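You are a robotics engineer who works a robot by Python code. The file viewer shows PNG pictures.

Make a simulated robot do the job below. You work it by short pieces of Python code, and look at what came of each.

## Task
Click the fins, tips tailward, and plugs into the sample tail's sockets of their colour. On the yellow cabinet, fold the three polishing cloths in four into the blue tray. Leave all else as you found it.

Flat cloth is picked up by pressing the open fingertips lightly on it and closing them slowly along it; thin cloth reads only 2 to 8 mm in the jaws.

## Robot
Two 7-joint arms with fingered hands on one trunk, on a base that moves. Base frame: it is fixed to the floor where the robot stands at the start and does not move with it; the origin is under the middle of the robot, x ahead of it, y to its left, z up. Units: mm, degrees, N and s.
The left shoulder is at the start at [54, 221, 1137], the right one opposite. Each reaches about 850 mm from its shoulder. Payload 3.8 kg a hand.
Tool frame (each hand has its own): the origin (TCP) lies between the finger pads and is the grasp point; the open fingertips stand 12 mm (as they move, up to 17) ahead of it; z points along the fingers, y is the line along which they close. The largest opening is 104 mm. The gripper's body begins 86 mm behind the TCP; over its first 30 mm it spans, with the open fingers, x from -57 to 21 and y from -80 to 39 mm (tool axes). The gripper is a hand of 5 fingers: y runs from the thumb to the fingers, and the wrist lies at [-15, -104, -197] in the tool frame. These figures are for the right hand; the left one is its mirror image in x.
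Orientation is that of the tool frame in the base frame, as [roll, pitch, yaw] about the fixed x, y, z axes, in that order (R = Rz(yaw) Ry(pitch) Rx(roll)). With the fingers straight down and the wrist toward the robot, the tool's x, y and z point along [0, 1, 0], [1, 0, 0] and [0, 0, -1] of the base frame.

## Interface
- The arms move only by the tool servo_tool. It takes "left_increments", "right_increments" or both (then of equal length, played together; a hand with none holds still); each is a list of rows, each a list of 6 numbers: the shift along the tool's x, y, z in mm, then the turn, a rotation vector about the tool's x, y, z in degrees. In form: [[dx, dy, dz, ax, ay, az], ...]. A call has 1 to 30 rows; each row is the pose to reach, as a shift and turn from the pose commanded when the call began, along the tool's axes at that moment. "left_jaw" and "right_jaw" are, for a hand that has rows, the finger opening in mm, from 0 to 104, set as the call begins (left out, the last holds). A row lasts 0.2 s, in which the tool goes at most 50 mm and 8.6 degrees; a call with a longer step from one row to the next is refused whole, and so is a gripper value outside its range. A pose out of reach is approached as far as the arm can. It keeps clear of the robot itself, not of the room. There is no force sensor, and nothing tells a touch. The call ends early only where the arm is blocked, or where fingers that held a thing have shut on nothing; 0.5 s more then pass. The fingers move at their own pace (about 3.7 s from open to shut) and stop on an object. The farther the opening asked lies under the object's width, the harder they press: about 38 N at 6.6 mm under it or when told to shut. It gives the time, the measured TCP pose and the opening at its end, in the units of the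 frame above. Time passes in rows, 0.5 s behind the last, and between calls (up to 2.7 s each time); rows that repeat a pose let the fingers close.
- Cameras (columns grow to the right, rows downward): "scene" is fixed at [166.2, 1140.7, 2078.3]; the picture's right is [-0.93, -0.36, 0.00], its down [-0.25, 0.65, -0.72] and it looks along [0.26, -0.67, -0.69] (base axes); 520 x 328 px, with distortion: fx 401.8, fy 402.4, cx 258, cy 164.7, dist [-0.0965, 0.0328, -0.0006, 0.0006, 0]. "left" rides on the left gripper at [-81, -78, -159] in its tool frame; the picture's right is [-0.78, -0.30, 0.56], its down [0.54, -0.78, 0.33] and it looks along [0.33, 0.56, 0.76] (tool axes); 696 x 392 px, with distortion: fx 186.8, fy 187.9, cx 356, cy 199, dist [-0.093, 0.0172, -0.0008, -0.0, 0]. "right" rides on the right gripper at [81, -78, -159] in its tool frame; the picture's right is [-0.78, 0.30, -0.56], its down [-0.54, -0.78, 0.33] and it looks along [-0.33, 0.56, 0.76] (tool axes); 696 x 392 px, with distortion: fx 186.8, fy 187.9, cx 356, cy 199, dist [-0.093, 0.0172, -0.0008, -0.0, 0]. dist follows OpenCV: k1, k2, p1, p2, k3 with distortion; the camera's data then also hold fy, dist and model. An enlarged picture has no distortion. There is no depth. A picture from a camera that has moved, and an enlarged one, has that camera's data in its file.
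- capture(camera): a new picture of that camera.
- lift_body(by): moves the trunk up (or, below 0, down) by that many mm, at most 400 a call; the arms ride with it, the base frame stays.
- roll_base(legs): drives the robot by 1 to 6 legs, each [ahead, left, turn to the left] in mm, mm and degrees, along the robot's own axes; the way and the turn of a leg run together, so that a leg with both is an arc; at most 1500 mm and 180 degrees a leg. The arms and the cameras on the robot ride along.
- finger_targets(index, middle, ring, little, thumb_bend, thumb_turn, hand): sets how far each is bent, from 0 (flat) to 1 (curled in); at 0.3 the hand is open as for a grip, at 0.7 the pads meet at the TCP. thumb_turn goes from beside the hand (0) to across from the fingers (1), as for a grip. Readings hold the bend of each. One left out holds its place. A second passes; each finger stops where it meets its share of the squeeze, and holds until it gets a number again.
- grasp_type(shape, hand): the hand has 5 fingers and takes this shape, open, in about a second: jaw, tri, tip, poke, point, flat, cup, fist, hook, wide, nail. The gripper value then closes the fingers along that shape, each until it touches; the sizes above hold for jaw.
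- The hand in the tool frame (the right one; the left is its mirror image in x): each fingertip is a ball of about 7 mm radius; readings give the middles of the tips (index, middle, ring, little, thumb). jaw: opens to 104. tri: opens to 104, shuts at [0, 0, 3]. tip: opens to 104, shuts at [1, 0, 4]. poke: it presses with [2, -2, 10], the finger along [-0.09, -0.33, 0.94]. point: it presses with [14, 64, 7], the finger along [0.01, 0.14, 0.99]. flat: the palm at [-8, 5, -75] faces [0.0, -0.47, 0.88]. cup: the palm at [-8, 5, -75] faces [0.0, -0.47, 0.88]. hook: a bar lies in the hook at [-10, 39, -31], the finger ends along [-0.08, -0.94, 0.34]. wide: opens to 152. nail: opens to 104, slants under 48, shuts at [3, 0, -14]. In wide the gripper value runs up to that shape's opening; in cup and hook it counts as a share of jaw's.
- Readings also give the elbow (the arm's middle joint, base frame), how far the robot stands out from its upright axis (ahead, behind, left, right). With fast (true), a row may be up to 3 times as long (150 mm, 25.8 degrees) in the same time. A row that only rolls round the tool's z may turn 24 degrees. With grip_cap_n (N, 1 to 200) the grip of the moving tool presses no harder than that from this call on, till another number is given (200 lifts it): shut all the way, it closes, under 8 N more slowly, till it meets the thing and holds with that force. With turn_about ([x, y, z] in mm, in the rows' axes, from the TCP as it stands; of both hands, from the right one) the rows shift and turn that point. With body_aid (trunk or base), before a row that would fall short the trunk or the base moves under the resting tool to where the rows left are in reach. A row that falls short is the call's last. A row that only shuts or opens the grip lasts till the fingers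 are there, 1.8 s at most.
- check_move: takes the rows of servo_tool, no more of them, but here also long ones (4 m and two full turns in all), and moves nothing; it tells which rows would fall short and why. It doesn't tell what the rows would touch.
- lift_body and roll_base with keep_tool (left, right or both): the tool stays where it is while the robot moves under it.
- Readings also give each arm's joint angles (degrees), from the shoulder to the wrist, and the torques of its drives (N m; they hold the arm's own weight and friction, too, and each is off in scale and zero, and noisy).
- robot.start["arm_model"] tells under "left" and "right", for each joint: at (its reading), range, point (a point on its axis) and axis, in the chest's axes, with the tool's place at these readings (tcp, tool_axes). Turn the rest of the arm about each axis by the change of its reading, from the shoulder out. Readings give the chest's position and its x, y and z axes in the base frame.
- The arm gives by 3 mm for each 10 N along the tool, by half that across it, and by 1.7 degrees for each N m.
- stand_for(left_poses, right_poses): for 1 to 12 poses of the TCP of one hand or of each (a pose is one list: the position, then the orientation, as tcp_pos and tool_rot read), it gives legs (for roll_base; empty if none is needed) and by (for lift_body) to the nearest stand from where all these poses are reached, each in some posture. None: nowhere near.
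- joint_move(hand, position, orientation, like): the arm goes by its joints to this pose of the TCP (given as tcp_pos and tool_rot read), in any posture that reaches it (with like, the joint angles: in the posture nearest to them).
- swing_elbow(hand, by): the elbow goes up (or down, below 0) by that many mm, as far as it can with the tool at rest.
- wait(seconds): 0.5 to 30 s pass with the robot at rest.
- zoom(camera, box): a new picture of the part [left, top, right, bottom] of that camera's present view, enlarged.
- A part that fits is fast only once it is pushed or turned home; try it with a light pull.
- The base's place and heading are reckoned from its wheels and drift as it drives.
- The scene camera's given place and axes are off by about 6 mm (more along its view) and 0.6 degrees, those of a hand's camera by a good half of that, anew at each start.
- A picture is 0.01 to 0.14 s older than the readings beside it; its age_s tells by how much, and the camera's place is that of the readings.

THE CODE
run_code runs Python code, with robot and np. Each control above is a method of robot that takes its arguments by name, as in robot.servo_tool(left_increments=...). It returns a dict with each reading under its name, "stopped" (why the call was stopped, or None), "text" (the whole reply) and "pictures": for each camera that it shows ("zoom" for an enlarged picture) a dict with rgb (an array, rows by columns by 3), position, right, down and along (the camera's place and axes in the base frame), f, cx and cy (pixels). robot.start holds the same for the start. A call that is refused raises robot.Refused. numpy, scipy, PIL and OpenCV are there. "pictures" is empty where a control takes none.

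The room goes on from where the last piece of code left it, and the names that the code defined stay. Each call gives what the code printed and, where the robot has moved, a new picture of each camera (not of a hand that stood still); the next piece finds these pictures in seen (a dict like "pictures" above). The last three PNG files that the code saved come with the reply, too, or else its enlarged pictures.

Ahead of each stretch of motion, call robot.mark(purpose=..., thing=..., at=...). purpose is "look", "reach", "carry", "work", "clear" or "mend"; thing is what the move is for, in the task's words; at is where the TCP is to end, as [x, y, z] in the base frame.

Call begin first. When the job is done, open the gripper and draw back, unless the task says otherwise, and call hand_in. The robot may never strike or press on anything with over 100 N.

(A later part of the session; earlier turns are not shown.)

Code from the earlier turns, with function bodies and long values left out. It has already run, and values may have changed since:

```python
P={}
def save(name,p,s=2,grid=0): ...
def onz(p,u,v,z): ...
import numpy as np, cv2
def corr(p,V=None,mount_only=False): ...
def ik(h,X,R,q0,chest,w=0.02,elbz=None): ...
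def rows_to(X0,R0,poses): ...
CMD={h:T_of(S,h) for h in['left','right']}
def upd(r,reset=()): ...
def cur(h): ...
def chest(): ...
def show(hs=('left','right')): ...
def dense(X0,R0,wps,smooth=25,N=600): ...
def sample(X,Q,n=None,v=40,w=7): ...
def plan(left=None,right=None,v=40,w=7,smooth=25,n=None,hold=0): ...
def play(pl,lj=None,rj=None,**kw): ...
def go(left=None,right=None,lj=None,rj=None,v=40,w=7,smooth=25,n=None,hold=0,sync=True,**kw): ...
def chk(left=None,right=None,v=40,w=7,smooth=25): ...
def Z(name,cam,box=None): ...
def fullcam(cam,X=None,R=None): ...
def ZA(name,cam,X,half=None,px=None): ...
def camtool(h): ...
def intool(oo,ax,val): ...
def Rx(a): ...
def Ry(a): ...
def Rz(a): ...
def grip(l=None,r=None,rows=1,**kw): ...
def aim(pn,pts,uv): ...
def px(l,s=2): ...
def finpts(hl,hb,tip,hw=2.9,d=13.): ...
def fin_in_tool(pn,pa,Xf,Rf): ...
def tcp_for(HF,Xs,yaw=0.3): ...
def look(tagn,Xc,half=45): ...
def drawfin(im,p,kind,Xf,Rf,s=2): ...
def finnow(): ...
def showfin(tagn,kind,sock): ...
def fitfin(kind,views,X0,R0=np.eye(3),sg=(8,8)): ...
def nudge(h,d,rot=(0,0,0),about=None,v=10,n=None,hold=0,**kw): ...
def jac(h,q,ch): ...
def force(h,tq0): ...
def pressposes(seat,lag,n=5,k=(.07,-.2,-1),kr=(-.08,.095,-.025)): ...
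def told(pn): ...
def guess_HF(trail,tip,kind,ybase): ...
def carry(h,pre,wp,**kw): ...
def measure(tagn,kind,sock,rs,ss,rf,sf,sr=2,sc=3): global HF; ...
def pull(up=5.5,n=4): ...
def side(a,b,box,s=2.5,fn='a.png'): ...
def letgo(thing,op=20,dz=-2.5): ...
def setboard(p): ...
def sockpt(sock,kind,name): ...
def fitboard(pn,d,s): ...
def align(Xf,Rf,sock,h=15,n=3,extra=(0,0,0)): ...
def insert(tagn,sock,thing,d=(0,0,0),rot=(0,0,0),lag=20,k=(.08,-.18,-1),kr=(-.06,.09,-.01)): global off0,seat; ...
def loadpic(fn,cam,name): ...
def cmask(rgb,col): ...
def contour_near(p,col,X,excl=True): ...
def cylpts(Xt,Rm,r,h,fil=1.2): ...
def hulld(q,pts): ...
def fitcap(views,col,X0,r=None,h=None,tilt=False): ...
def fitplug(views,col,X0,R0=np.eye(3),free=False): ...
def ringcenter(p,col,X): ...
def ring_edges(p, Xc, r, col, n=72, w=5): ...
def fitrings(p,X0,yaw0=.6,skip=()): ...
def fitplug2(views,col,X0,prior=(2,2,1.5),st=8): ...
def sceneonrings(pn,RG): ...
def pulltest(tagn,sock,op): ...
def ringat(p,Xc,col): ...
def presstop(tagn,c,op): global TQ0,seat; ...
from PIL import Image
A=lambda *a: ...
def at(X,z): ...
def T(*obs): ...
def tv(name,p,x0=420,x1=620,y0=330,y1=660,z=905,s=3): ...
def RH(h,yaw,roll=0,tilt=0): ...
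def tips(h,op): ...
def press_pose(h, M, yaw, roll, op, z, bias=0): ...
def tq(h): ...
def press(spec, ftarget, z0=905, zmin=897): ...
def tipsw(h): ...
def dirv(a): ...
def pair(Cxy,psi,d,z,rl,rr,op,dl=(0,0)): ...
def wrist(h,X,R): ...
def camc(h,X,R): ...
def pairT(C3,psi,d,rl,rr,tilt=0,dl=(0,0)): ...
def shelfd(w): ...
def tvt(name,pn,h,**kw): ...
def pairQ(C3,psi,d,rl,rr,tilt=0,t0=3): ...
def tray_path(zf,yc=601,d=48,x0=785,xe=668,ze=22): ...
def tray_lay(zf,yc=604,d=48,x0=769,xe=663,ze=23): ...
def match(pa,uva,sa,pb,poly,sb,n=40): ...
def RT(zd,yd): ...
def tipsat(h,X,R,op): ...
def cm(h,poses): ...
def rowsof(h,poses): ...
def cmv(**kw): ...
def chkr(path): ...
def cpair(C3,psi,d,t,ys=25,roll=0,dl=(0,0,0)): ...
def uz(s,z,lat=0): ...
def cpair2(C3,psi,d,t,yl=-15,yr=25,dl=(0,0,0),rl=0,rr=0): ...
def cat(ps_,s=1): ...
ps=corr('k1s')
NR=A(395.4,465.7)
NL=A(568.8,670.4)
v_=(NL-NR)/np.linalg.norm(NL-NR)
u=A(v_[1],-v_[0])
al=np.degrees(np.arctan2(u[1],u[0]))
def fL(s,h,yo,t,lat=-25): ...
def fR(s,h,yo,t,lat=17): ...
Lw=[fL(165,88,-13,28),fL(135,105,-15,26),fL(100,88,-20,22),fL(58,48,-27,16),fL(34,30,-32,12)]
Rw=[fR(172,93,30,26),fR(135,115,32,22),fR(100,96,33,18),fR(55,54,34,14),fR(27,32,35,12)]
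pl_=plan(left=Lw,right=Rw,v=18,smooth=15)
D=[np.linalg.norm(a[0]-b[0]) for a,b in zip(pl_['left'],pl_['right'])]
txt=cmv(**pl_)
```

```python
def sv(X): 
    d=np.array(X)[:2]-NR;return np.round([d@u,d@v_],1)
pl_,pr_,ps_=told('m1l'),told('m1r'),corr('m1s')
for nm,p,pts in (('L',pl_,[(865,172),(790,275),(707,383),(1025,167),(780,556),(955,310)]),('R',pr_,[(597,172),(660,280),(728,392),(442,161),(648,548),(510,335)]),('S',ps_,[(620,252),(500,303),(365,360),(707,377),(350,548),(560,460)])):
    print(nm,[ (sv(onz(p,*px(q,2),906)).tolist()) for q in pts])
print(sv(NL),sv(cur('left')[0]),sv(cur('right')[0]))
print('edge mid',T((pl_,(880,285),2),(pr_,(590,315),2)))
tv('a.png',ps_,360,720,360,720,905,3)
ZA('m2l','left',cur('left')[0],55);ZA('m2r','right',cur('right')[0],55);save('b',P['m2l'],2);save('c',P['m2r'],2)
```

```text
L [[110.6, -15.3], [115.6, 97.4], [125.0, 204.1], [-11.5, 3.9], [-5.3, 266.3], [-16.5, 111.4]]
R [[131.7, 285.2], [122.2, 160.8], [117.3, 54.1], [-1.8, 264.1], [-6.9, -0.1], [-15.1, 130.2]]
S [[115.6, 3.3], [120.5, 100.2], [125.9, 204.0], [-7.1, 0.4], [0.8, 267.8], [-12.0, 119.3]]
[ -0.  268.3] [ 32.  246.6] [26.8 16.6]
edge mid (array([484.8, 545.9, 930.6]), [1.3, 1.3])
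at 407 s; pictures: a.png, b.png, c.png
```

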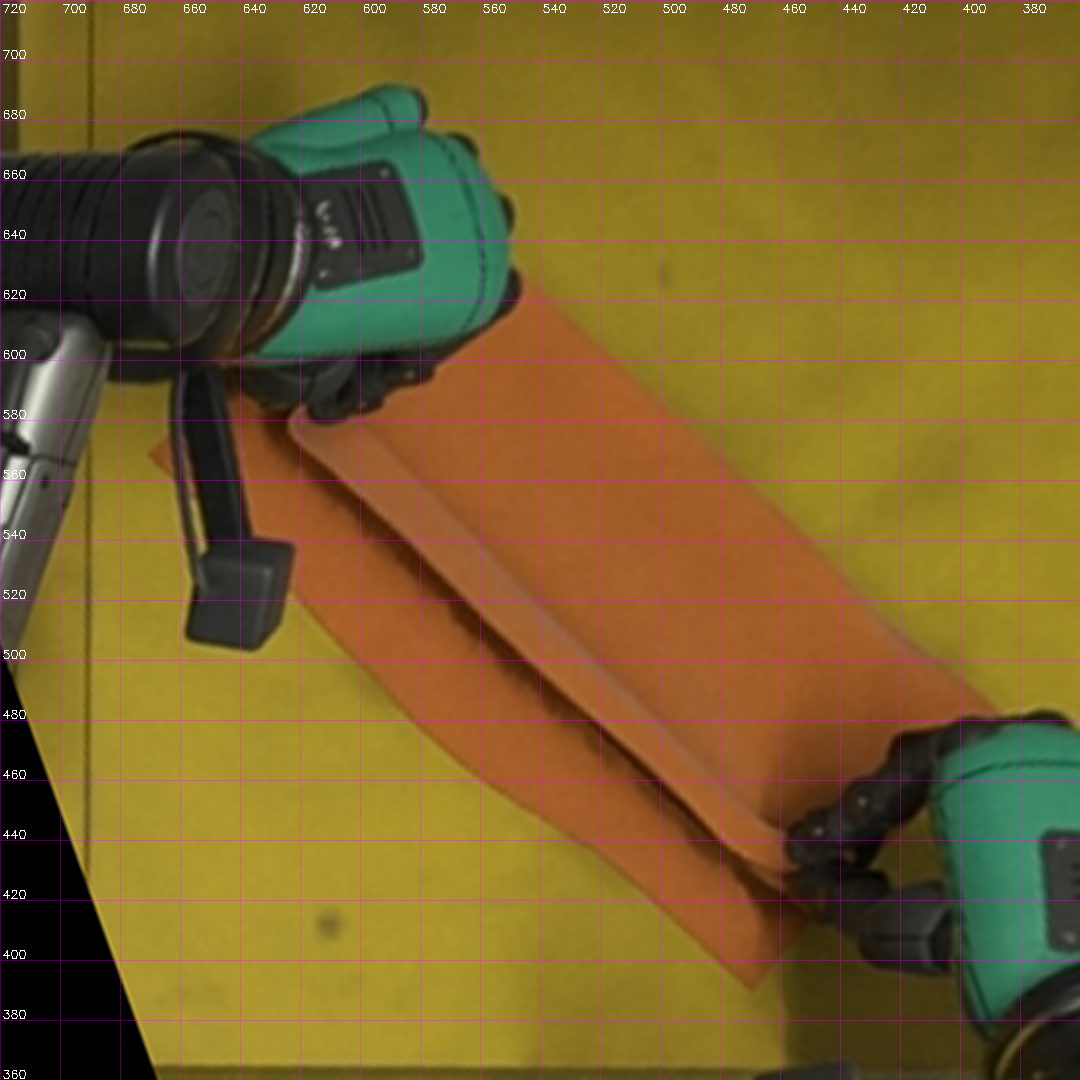

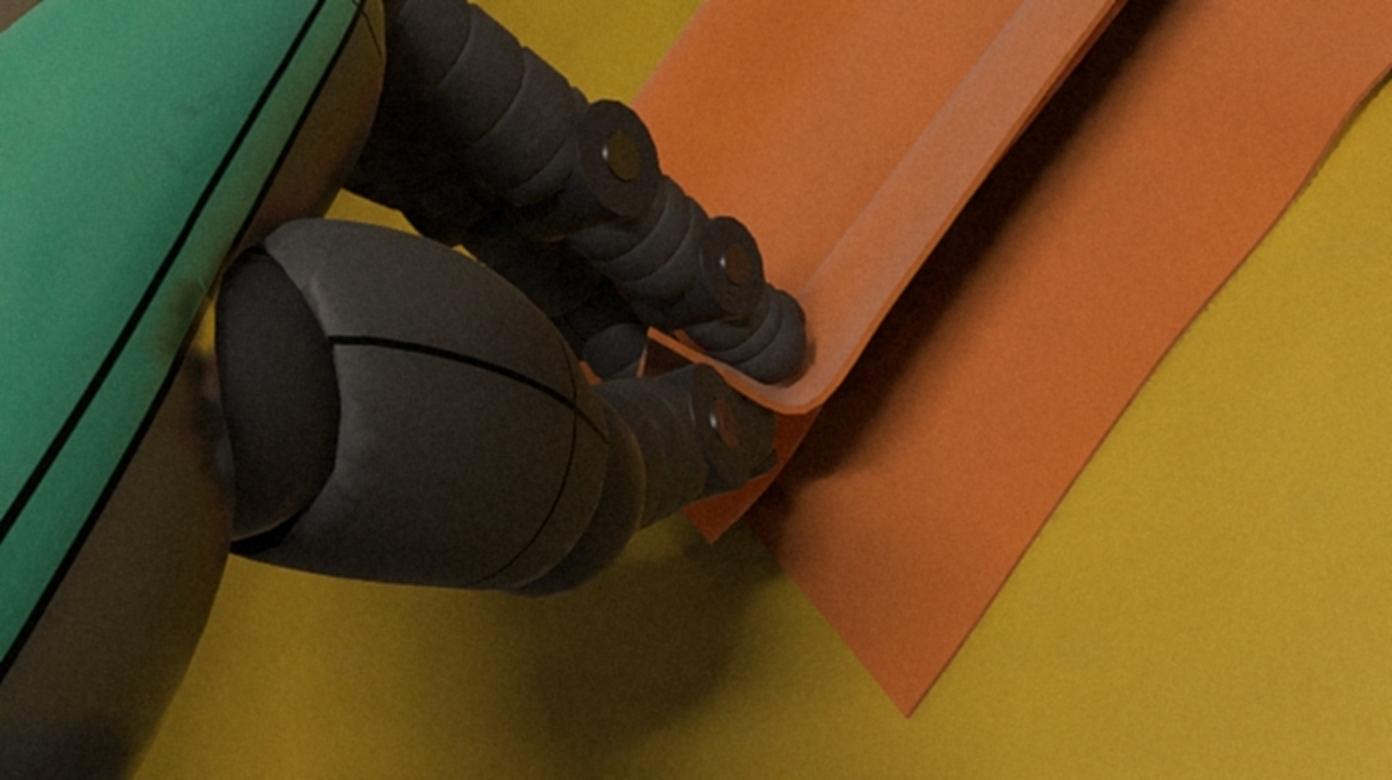

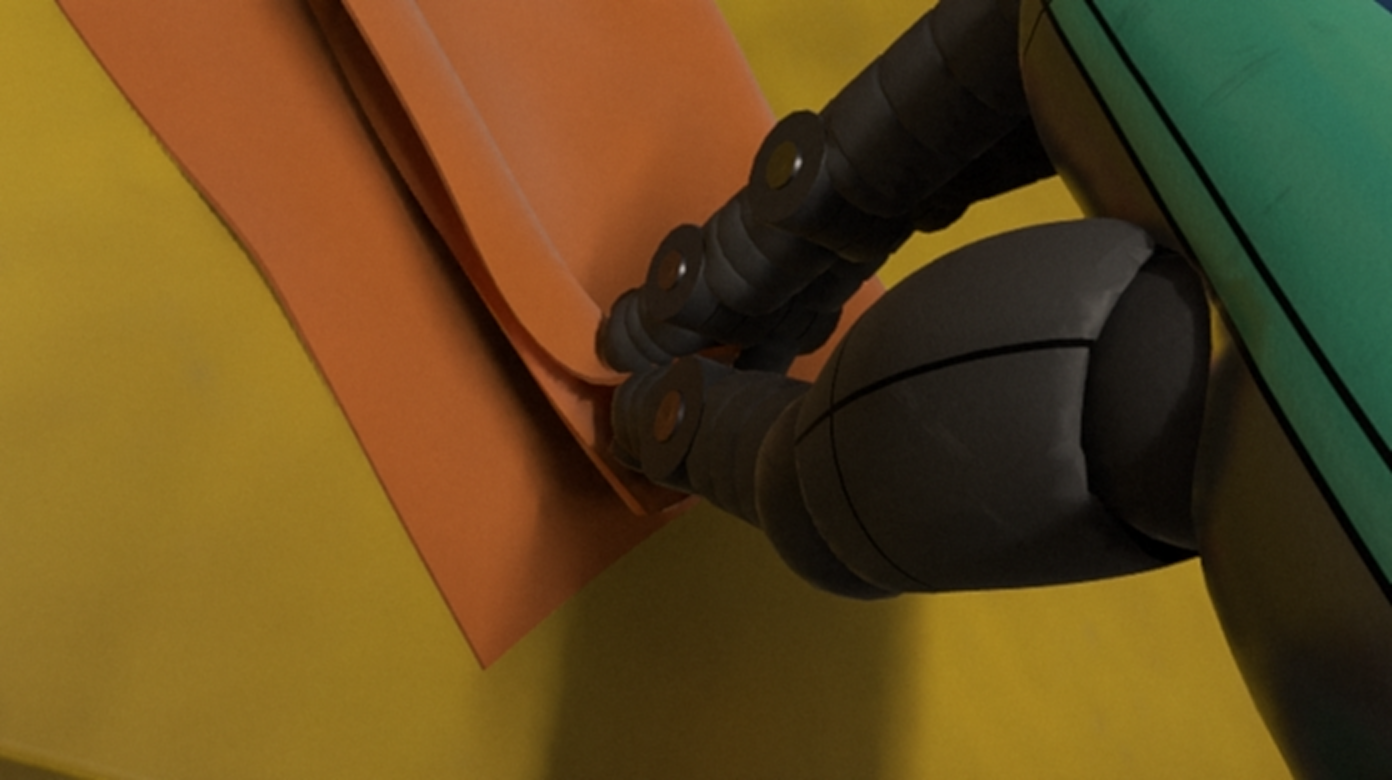

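```python
ZA('m3l','left',cur('right')[0]+A(10,10,-10),55);ZA('m3r','right',cur('left')[0]+A(-10,-10,-10),55);save('b',P['m3l'],2);save('c',P['m3r'],2)
ZA('m3s','scene',cur('right')[0]+A(10,20,-10),60);save('a',P['m3s'],2)
```

```text
at 407 s; pictures: b.png, c.png, a.png
```

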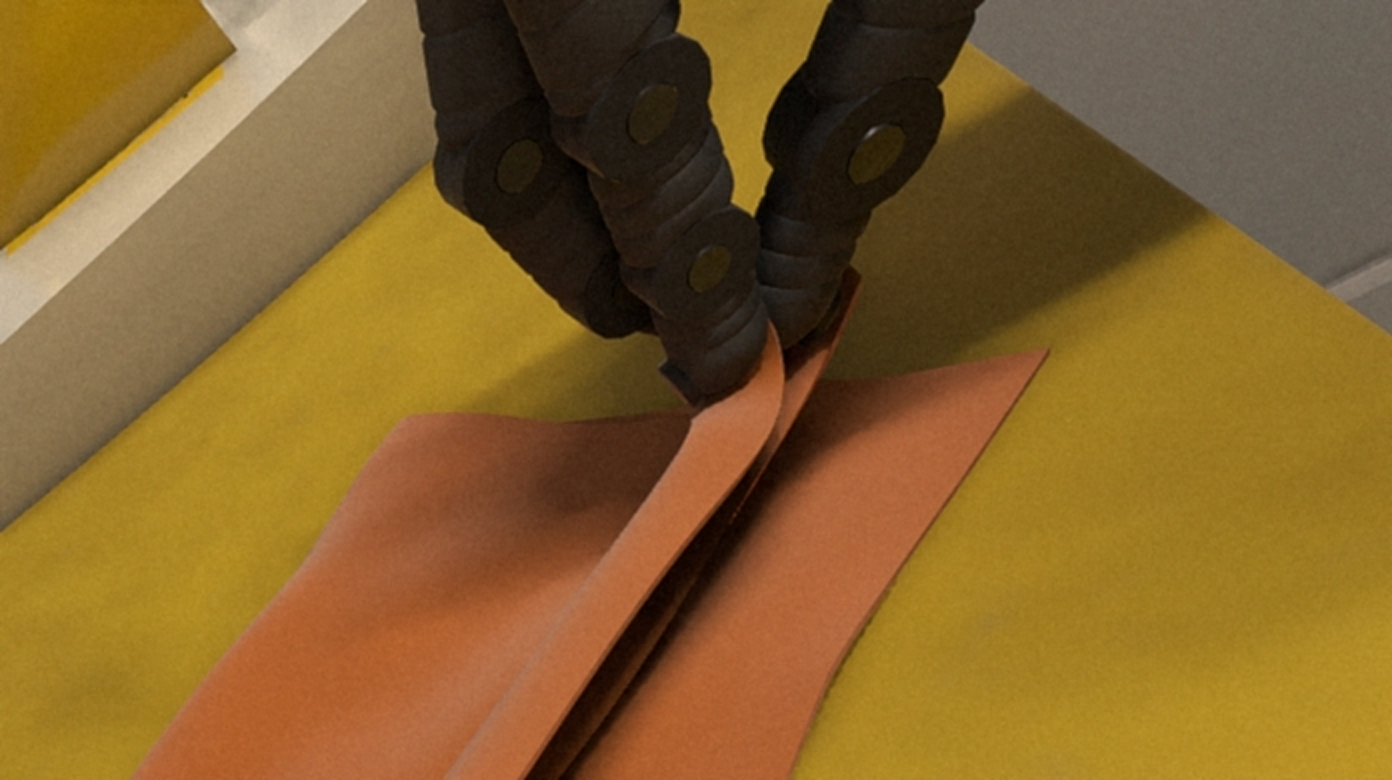

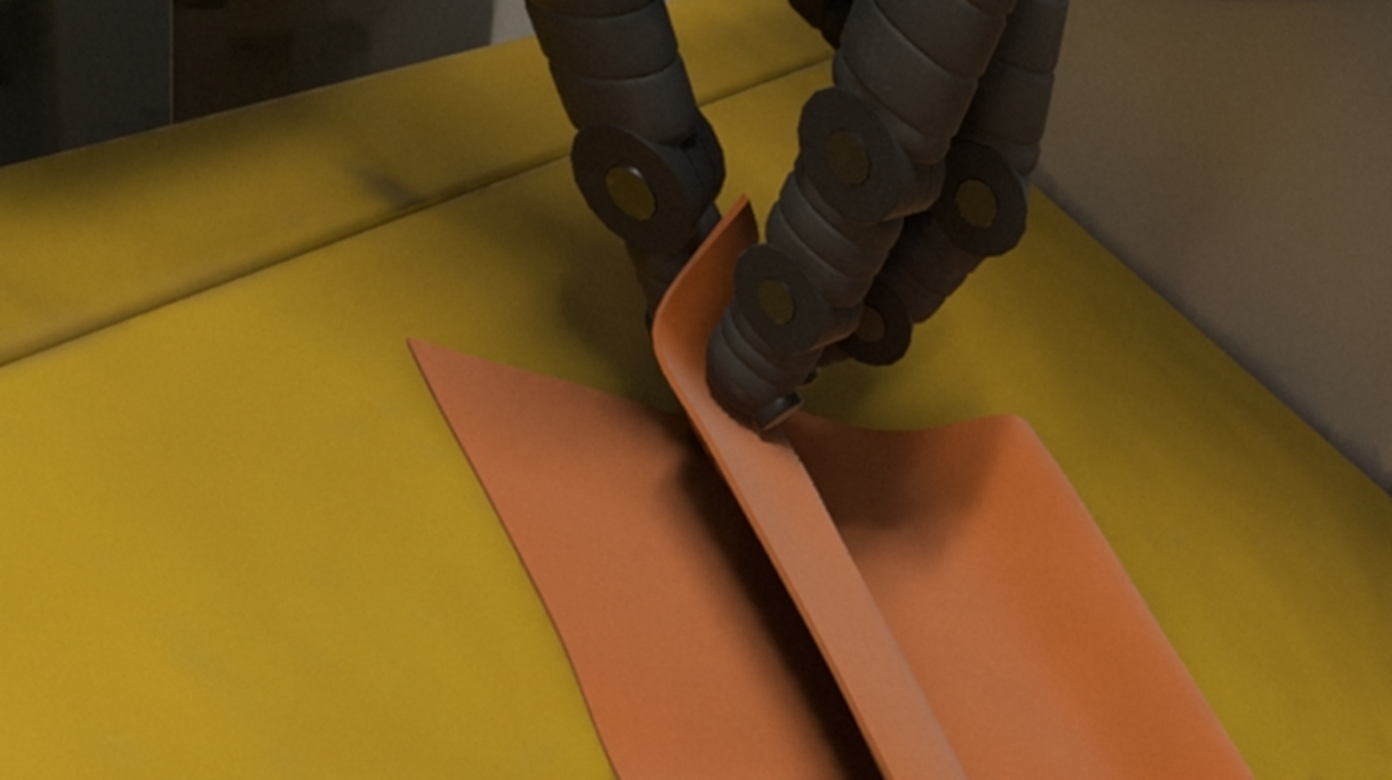

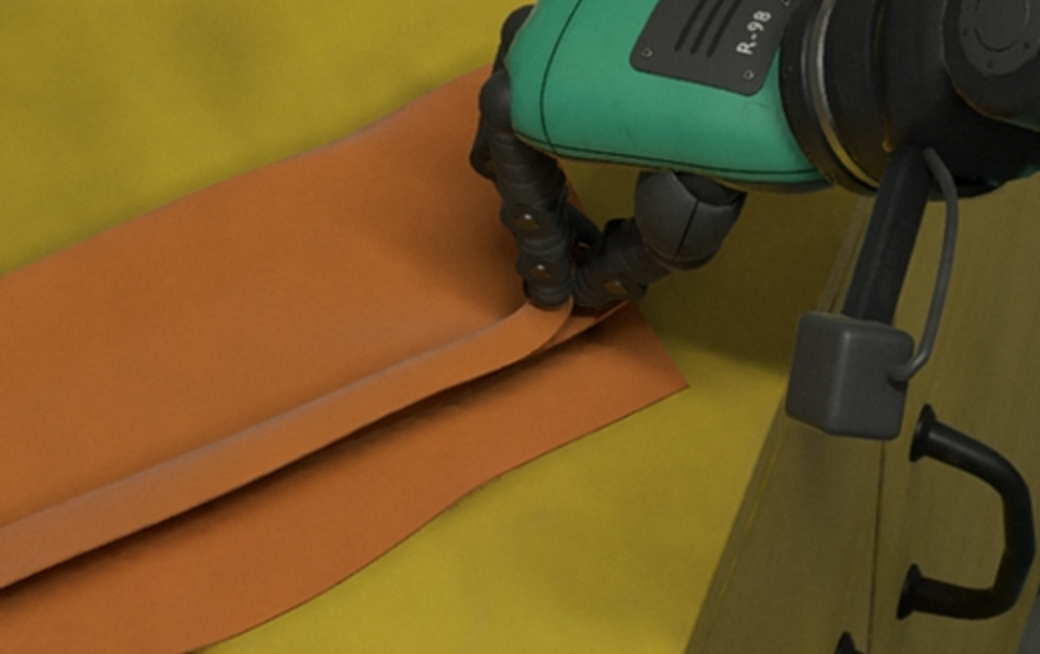

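```python
tl,tr=fL(12,16,-32,11),fR(5,16,35,11)
print(tl[0],tr[0],cmv(left=[tl],right=[tr]))
robot.mark(purpose='work',thing='orange polishing cloth',at=[float(x) for x in tr[0]])
play(plan(left=[fL(22,24,-32,12),tl],right=[fR(15,25,35,12),tr],v=9))
show()
ZA('m4l','left',cur('right')[0]+A(30,30,-10),90);ZA('m4r','right',cur('left')[0]+A(-30,-30,-10),90);save('b',P['m4l'],2);save('c',P['m4r'],2)
ZA('m4s','scene',(510,530,905),130);save('a',P['m4s'],2)
```

```text
[561.8  648.57 922.  ] [410.2  475.44 922.  ] every row is in reach
left fingertips at the last pose, as now bent (base frame): [[553.0, 645.0, 921.0], [573.0, 647.0, 918.0], [581.0, 671.0, 987.0], [592.0, 678.0, 991.0], [560.0, 655.0, 918.0]]
right fingertips at the last pose, as now bent (base frame): [[414.0, 483.0, 919.0], [411.0, 468.0, 918.0], [392.0, 452.0, 986.0], [388.0, 440.0, 991.0], [404.0, 477.0, 917.0]]
t 408.2 stopped None base [39.0, 495.0, 0.3] chest [15.3, 496.2, 1294.8] [0.9997, 0.0056, -0.0234]
left [562.3, 648.1, 923.9] [168.9, 0.0, 17.8] open 0.0 tri q [33.3, 30.8, -27.6, 76.9, 80.8, -70.0, -62.4] elb [212.0, 855.9, 1088.9] 
   cmd-meas [-0.5  0.5 -1.9] [ 0.1  0.  -0.1] tq [12.54, 6.53, 5.12, 4.49, 0.48, 0.42, -0.01]
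right [410.4, 475.1, 922.1] [169.2, 0.1, 84.5] open 0.0 tri q [82.3, 23.9, -120.1, 122.3, 19.9, -89.8, 121.2] elb [329.2, 182.0, 1236.0] 
   cmd-meas [-0.2  0.3 -0.1] [ 0.1 -0.2  0.2] tq [13.9, 0.02, 5.59, 2.42, -0.08, -0.21, -0.09]
at 408 s; pictures: scene, right, left, b.png, c.png, a.png
```

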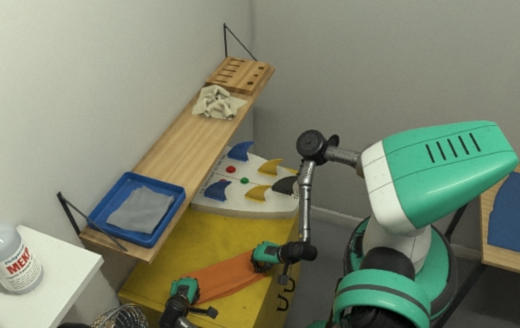

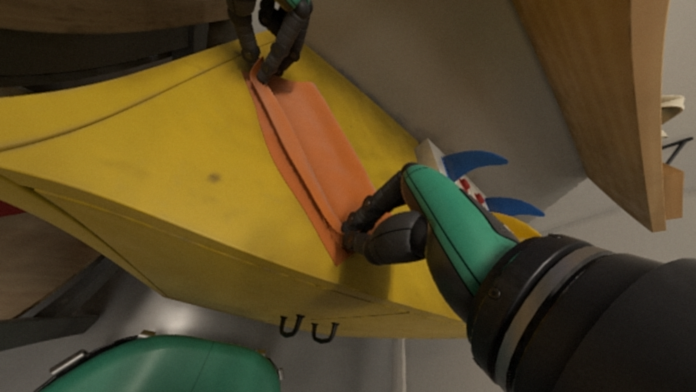

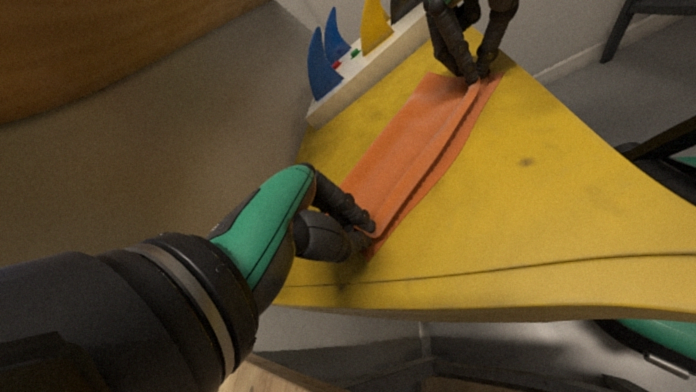

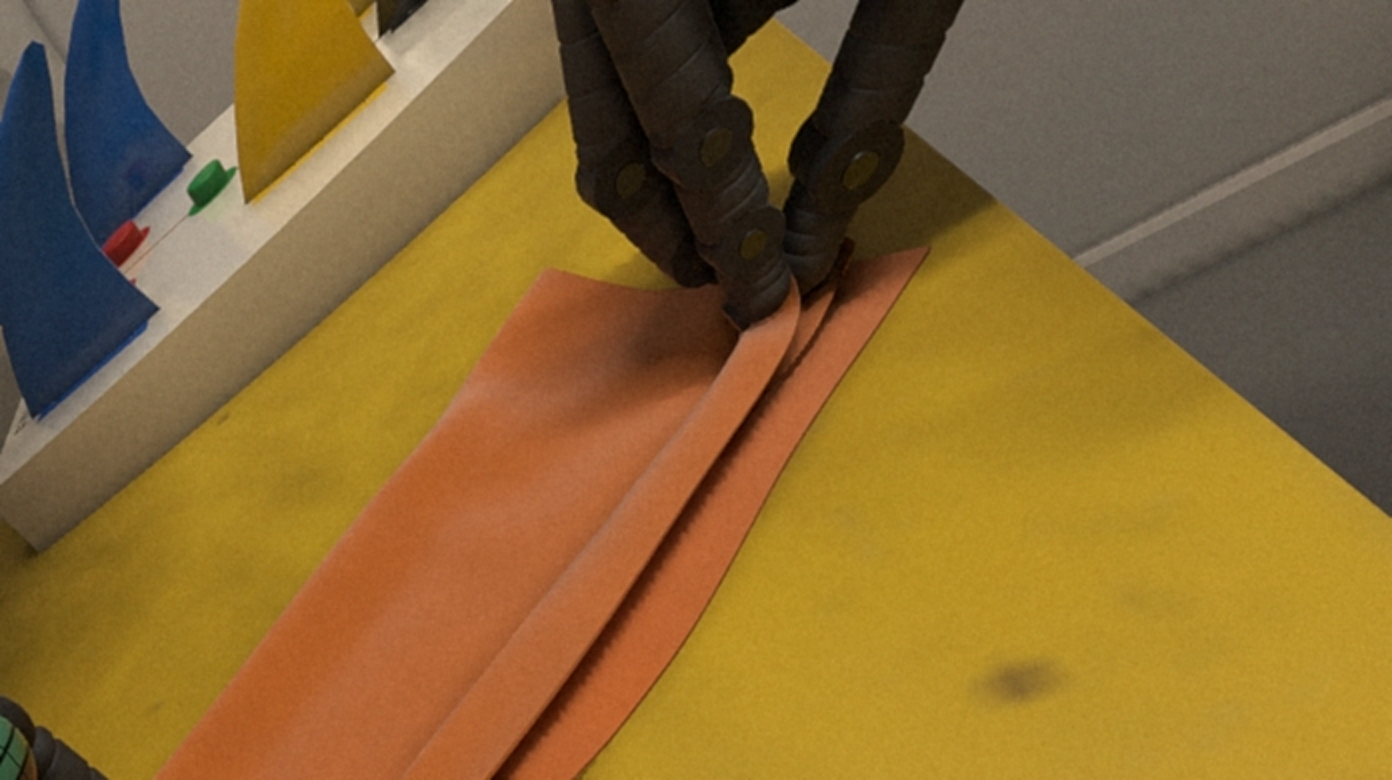

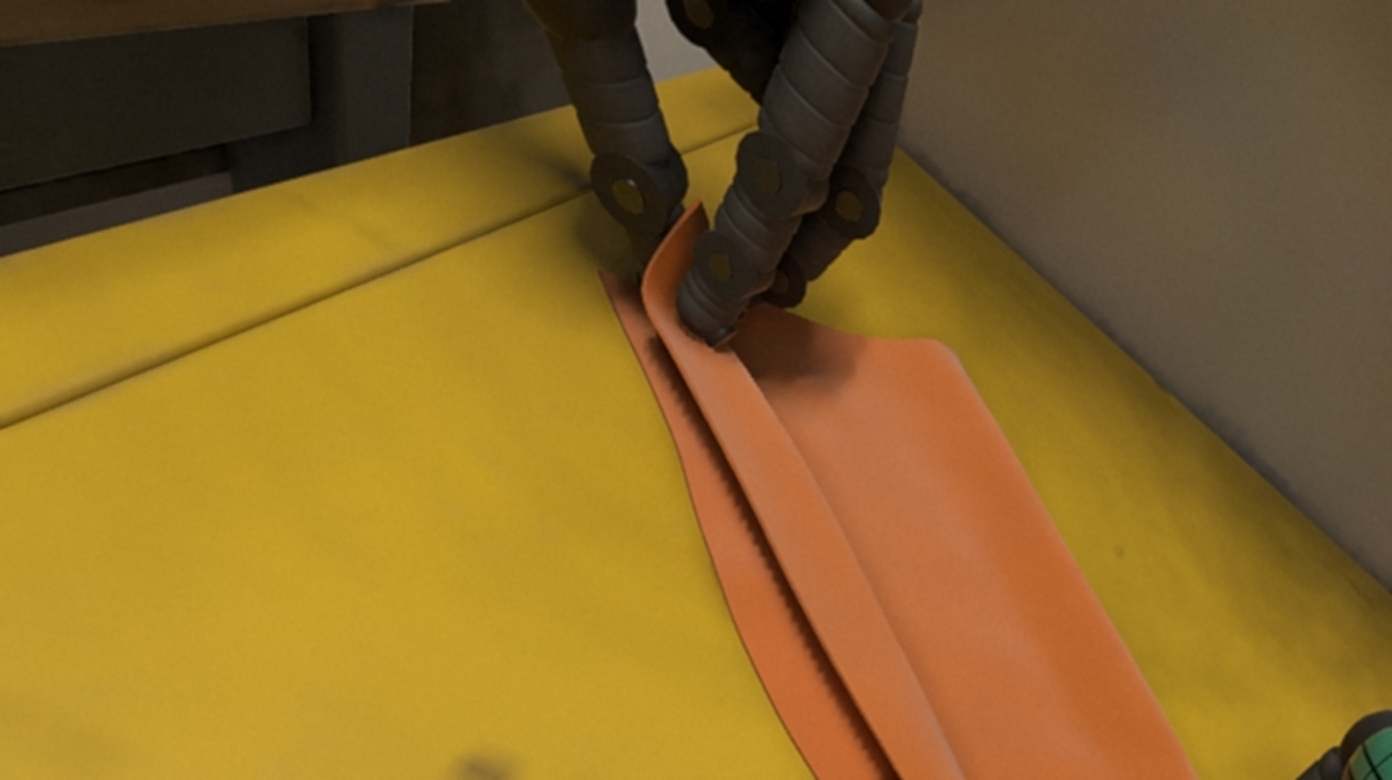

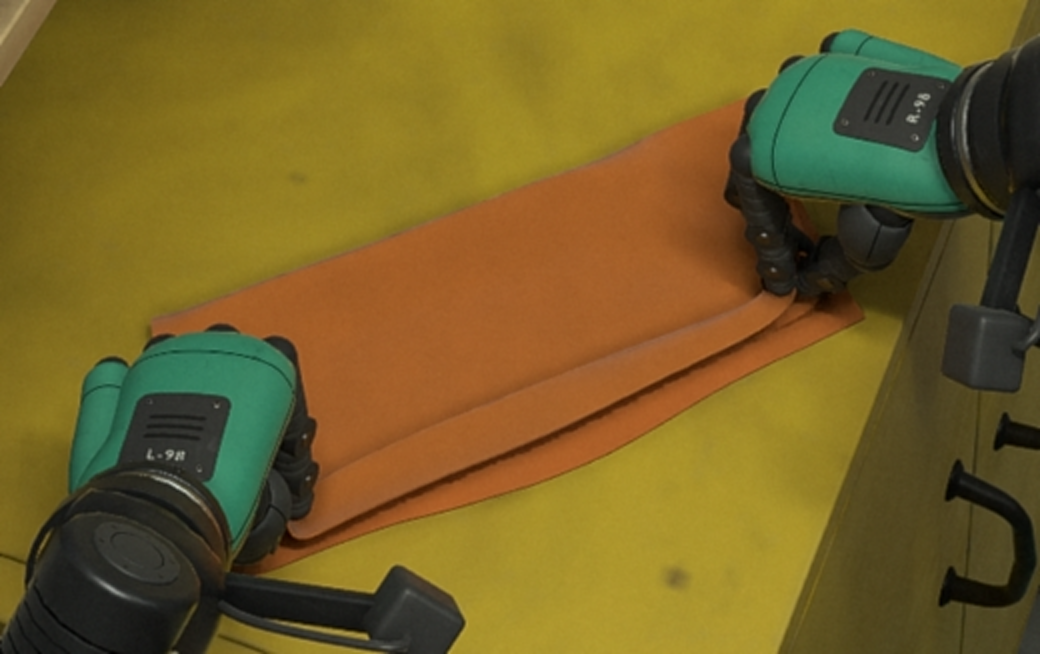

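```python
pl_,pr_,ps_=told('m4l'),told('m4r'),corr('m4s')
for nm,p,pts in (('L',pl_,[(548,268),(330,550),(930,246),(720,580)]),('R',pr_,[(945,342),(1100,610),(600,270),(735,620)]),('S',ps_,[(742,98),(450,212),(152,320),(864,317),(600,458),(250,572)])):
    print(nm,[ (sv(onz(p,*px(q,2),906)).tolist()) for q in pts])
print('hem',[sv(onz(ps_,*px(q,2),913)).tolist() for q in [(560,378),(575,412)]])
show()
ZA('m5l','left',cur('left')[0],55);ZA('m5r','right',cur('right')[0],55);save('b',P['m5l'],2);save('c',P['m5r'],2)
```

```text
L [[95.8, -28.8], [108.1, 99.3], [-27.6, 3.1], [-28.1, 104.0]]
R [[126.6, 275.0], [114.2, 145.0], [-1.1, 264.9], [-20.8, 147.7]]
S [[96.0, -7.3], [107.7, 126.7], [122.6, 254.6], [-21.8, 1.1], [-23.3, 123.5], [1.8, 262.2]]
hem [[12.0, 122.9], [-4.2, 124.4]]
t 408.2 stopped None base [39.0, 495.0, 0.3] chest [15.3, 496.2, 1294.8] [0.9997, 0.0056, -0.0234]
left [562.3, 648.1, 923.9] [168.9, 0.0, 17.8] open 0.0 tri q [33.3, 30.8, -27.6, 76.9, 80.8, -70.0, -62.4] elb [212.0, 855.9, 1088.9] 
   cmd-meas [-0.5  0.5 -1.9] [ 0.1  0.  -0.1] tq [12.54, 6.53, 5.12, 4.49, 0.48, 0.42, -0.01]
right [410.4, 475.1, 922.1] [169.2, 0.1, 84.5] open 0.0 tri q [82.3, 23.9, -120.1, 122.3, 19.9, -89.8, 121.2] elb [329.2, 182.0, 1236.0] 
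   cmd-meas [-0.2  0.3 -0.1] [ 0.1 -0.2  0.2] tq [13.9, 0.02, 5.59, 2.42, -0.08, -0.21, -0.09]
at 408 s; pictures: b.png, c.png
```

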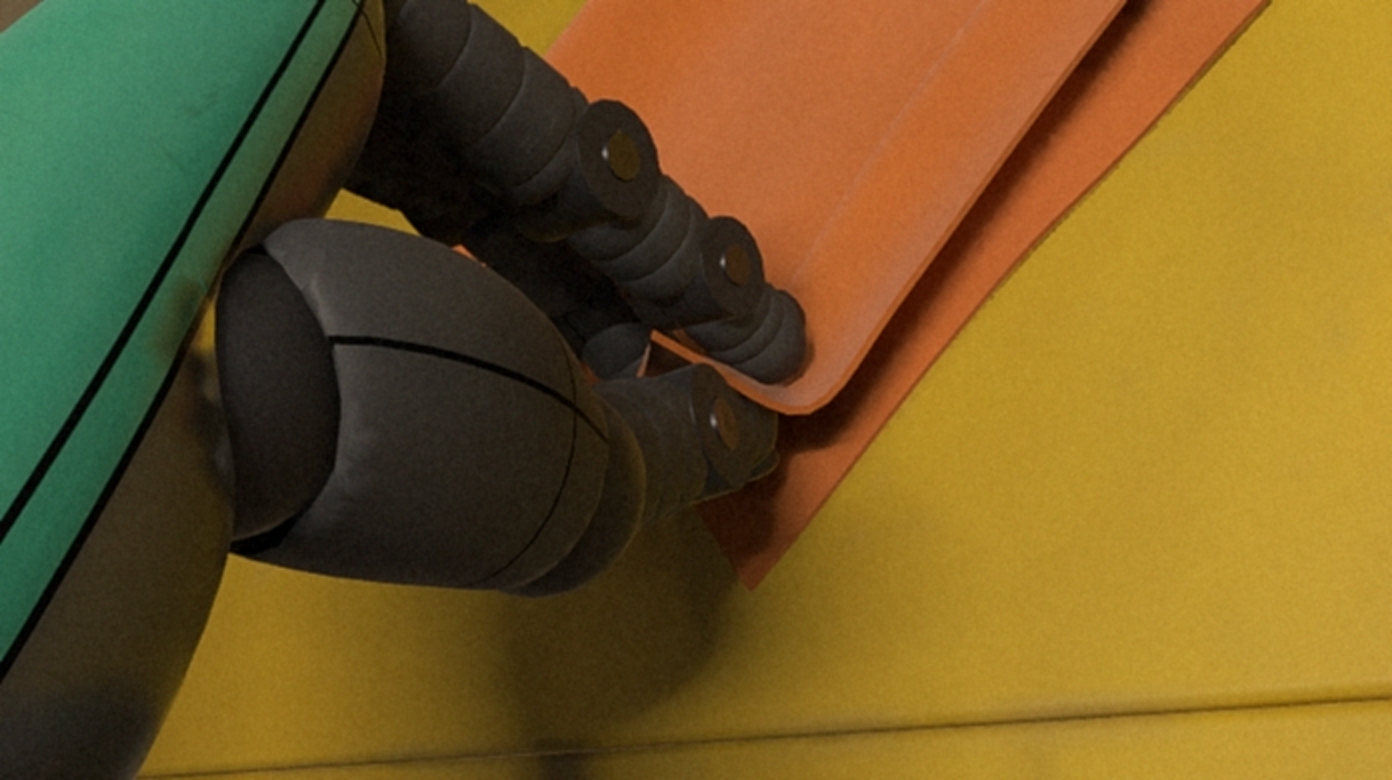

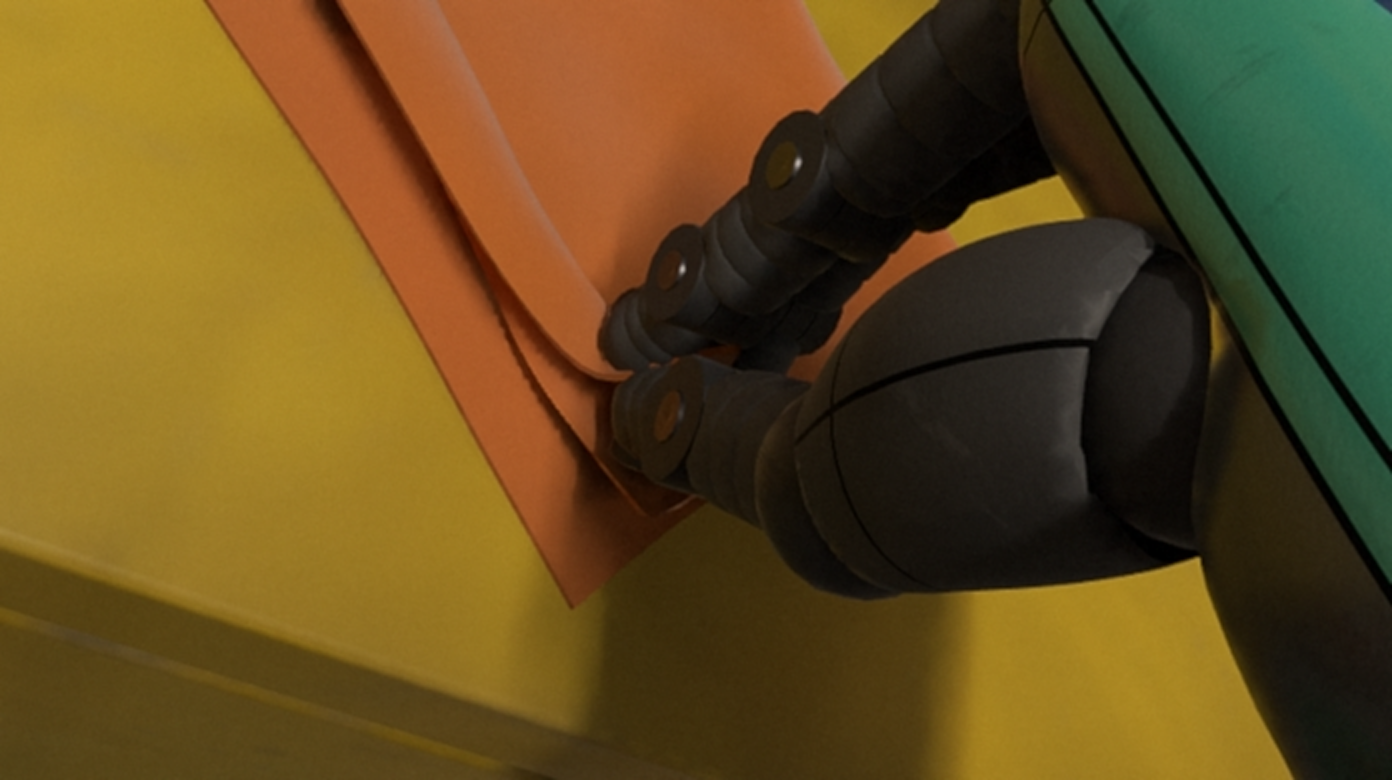

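```python
def rel(h):
    X,R=CMD[h];y=R[:,1].copy();y[2]=0;y/=np.linalg.norm(y)
    return [(X-y*d+A(0,0,z),R) for d,z in((2,0.5),(5,1.5),(8,2.5),(11,3.5),(14,5),(17,7),(20,14))]
robot.mark(purpose='clear',thing='orange polishing cloth',at=[float(x) for x in CMD['right'][0]+A(-15,0,55)])
pl={'left':rel('left'),'right':rel('right')}
Xl,Rl=pl['left'][-1];Xr,Rr=pl['right'][-1]
for k,dz in enumerate((12,28,45)):
    pl['left'].append((Xl+A(-3*(k+1),0,dz),Rz(7*(k+1))@Rl));pl['right'].append((Xr+A(3*(k+1),0,dz),Rz(3*(k+1))@Rr))
print(cmv(left=pl['left'],right=pl['right'])[:200])
play(pl,lj=40,rj=40);show()
ZA('m6l','left',(500,520,905),150);ZA('m6r','right',(500,520,905),150);save('b',P['m6l'],2);save('c',P['m6r'],2)
ZA('m6s','scene',(510,530,905),130);save('a',P['m6s'],2)
```

```text
every row is in reach
left fingertips at the last pose, as now bent (base frame): [[540.0, 660.0, 980.0], [558.0, 670.0, 977.0], [556.0, 696.0, 1046.0], [564.0, 705.0, 1050.0], [543.0, 673.0, 977.0]]

t 410.8 stopped None base [39.0, 495.0, 0.3] chest [15.6, 496.3, 1295.0] [0.9997, 0.0056, -0.0236]
left [547.7, 667.5, 982.4] [169.1, -0.3, 38.7] open 40.1 tri q [24.2, 39.9, -22.2, 100.1, 68.4, -62.3, -30.3] elb [167.8, 897.0, 1091.9] 
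   cmd-meas [-1.   0.1 -1.4] [-0.3  0.2  0. ] tq [11.42, 6.45, 5.71, 4.17, 0.73, 0.6, 0.02]
right [399.4, 476.8, 981.2] [169.2, 0.1, 93.4] open 39.8 tri q [90.8, 29.7, -118.1, 132.7, 23.4, -86.3, 113.8] elb [324.1, 155.2, 1278.1] 
   cmd-meas [-0.1  0.5 -0.2] [ 0.1 -0.2  0.3] tq [14.23, 0.16, 6.5, 1.56, -0.62, -0.14, 0.07]
at 411 s; pictures: scene, right, left, b.png, c.png, a.png
```

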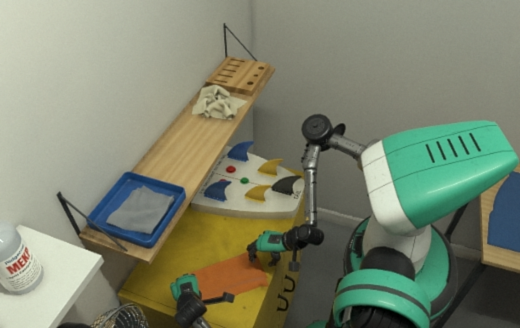

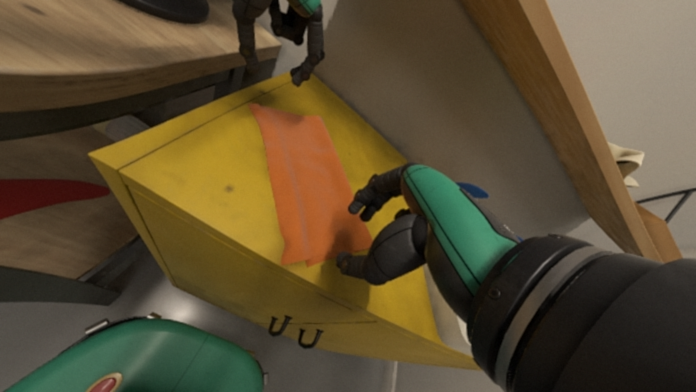

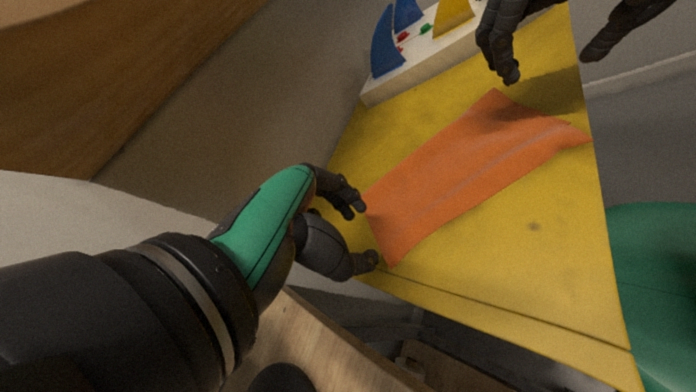

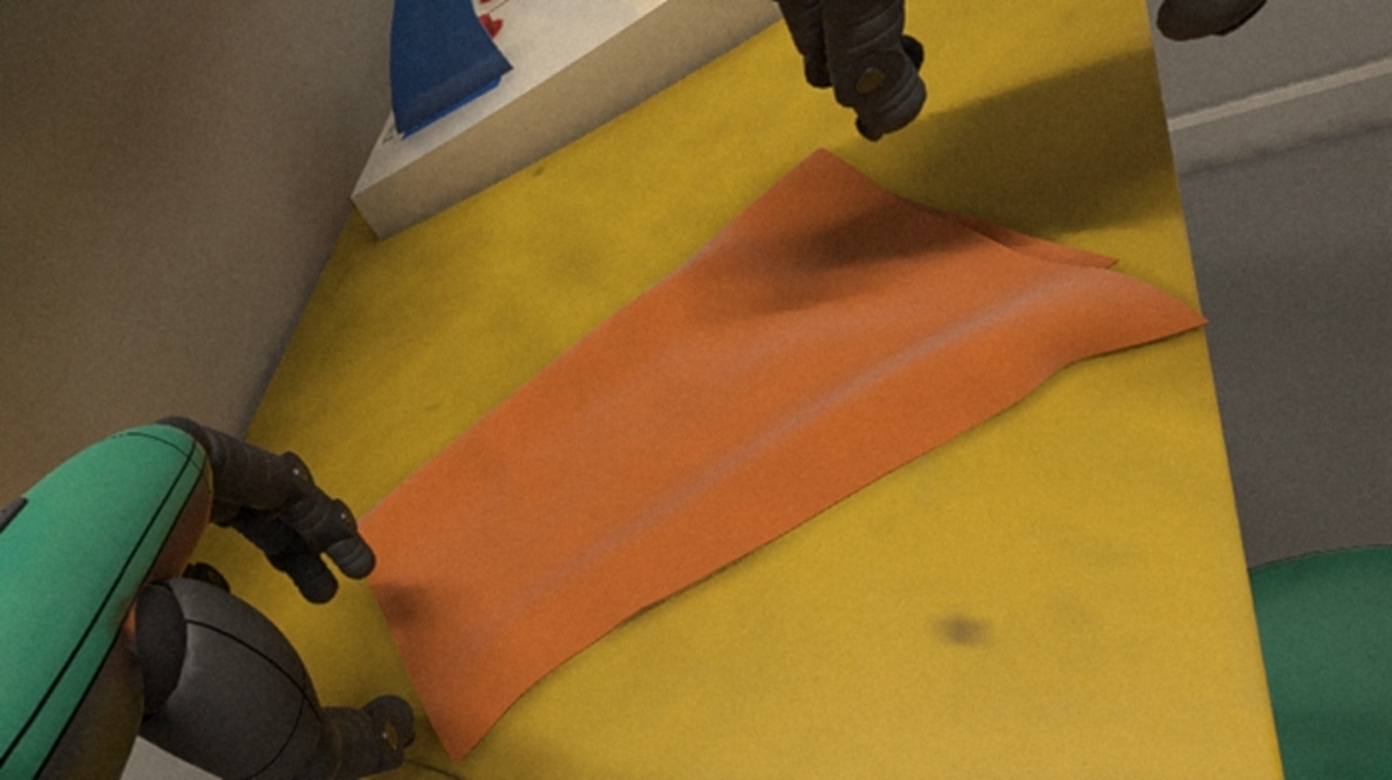

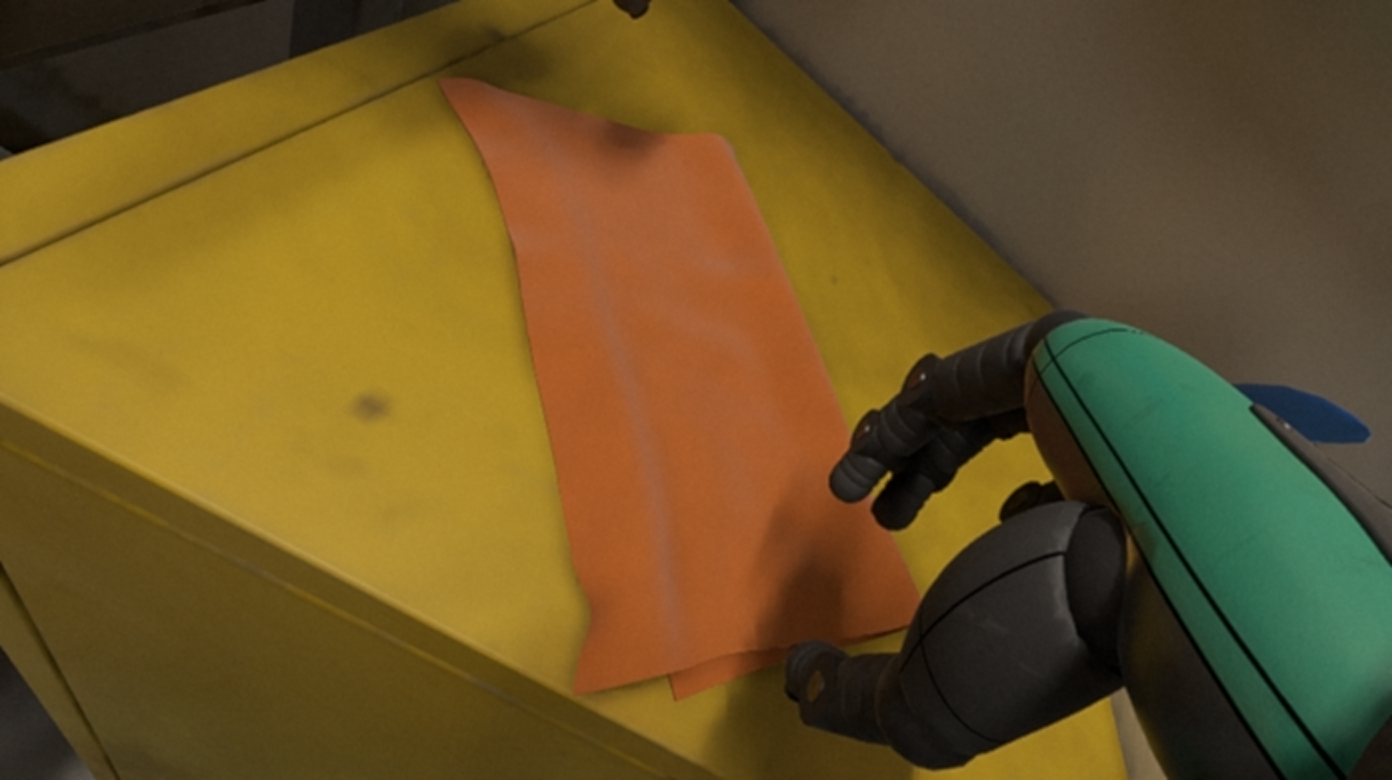

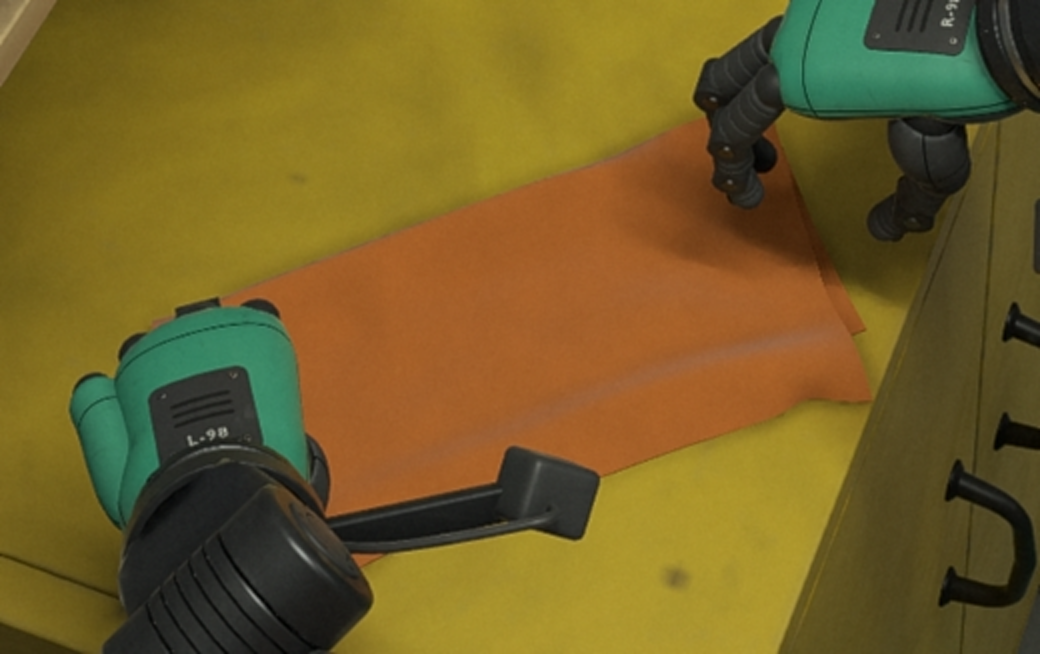

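```python
pl_,pr_,ps_=told('m6l'),told('m6r'),corr('m6s')
for nm,p,pts in (('L',pl_,[(822,149),(560,350),(1118,262),(1208,321),(840,500),(458,762)]),('R',pr_,[(722,134),(820,350),(921,610),(676,701),(575,694),(535,370),(440,78)]),('S',ps_,[(152,322),(460,208),(866,330),(873,402),(620,470)])):
    print(nm,[ (onz(p,*px(q,2),905.5)[:2].tolist()) for q in pts])
tv('a.png',pr_,340,700,360,720,905.5,3);tv('b.png',pl_,340,700,360,720,905.5,3)
```

```text
L [[450.5, 391.7], [550.4, 480.5], [375.1, 491.0], [361.6, 518.4], [436.0, 572.4], [545.7, 687.9]]
R [[665.3, 596.2], [565.3, 490.5], [463.2, 397.5], [376.7, 484.2], [364.4, 513.4], [454.4, 582.4], [550.9, 685.6]]
S [[653.3, 581.2], [556.5, 489.3], [376.9, 485.6], [363.8, 515.2], [448.2, 576.8]]
at 411 s; pictures: a.png, b.png
```

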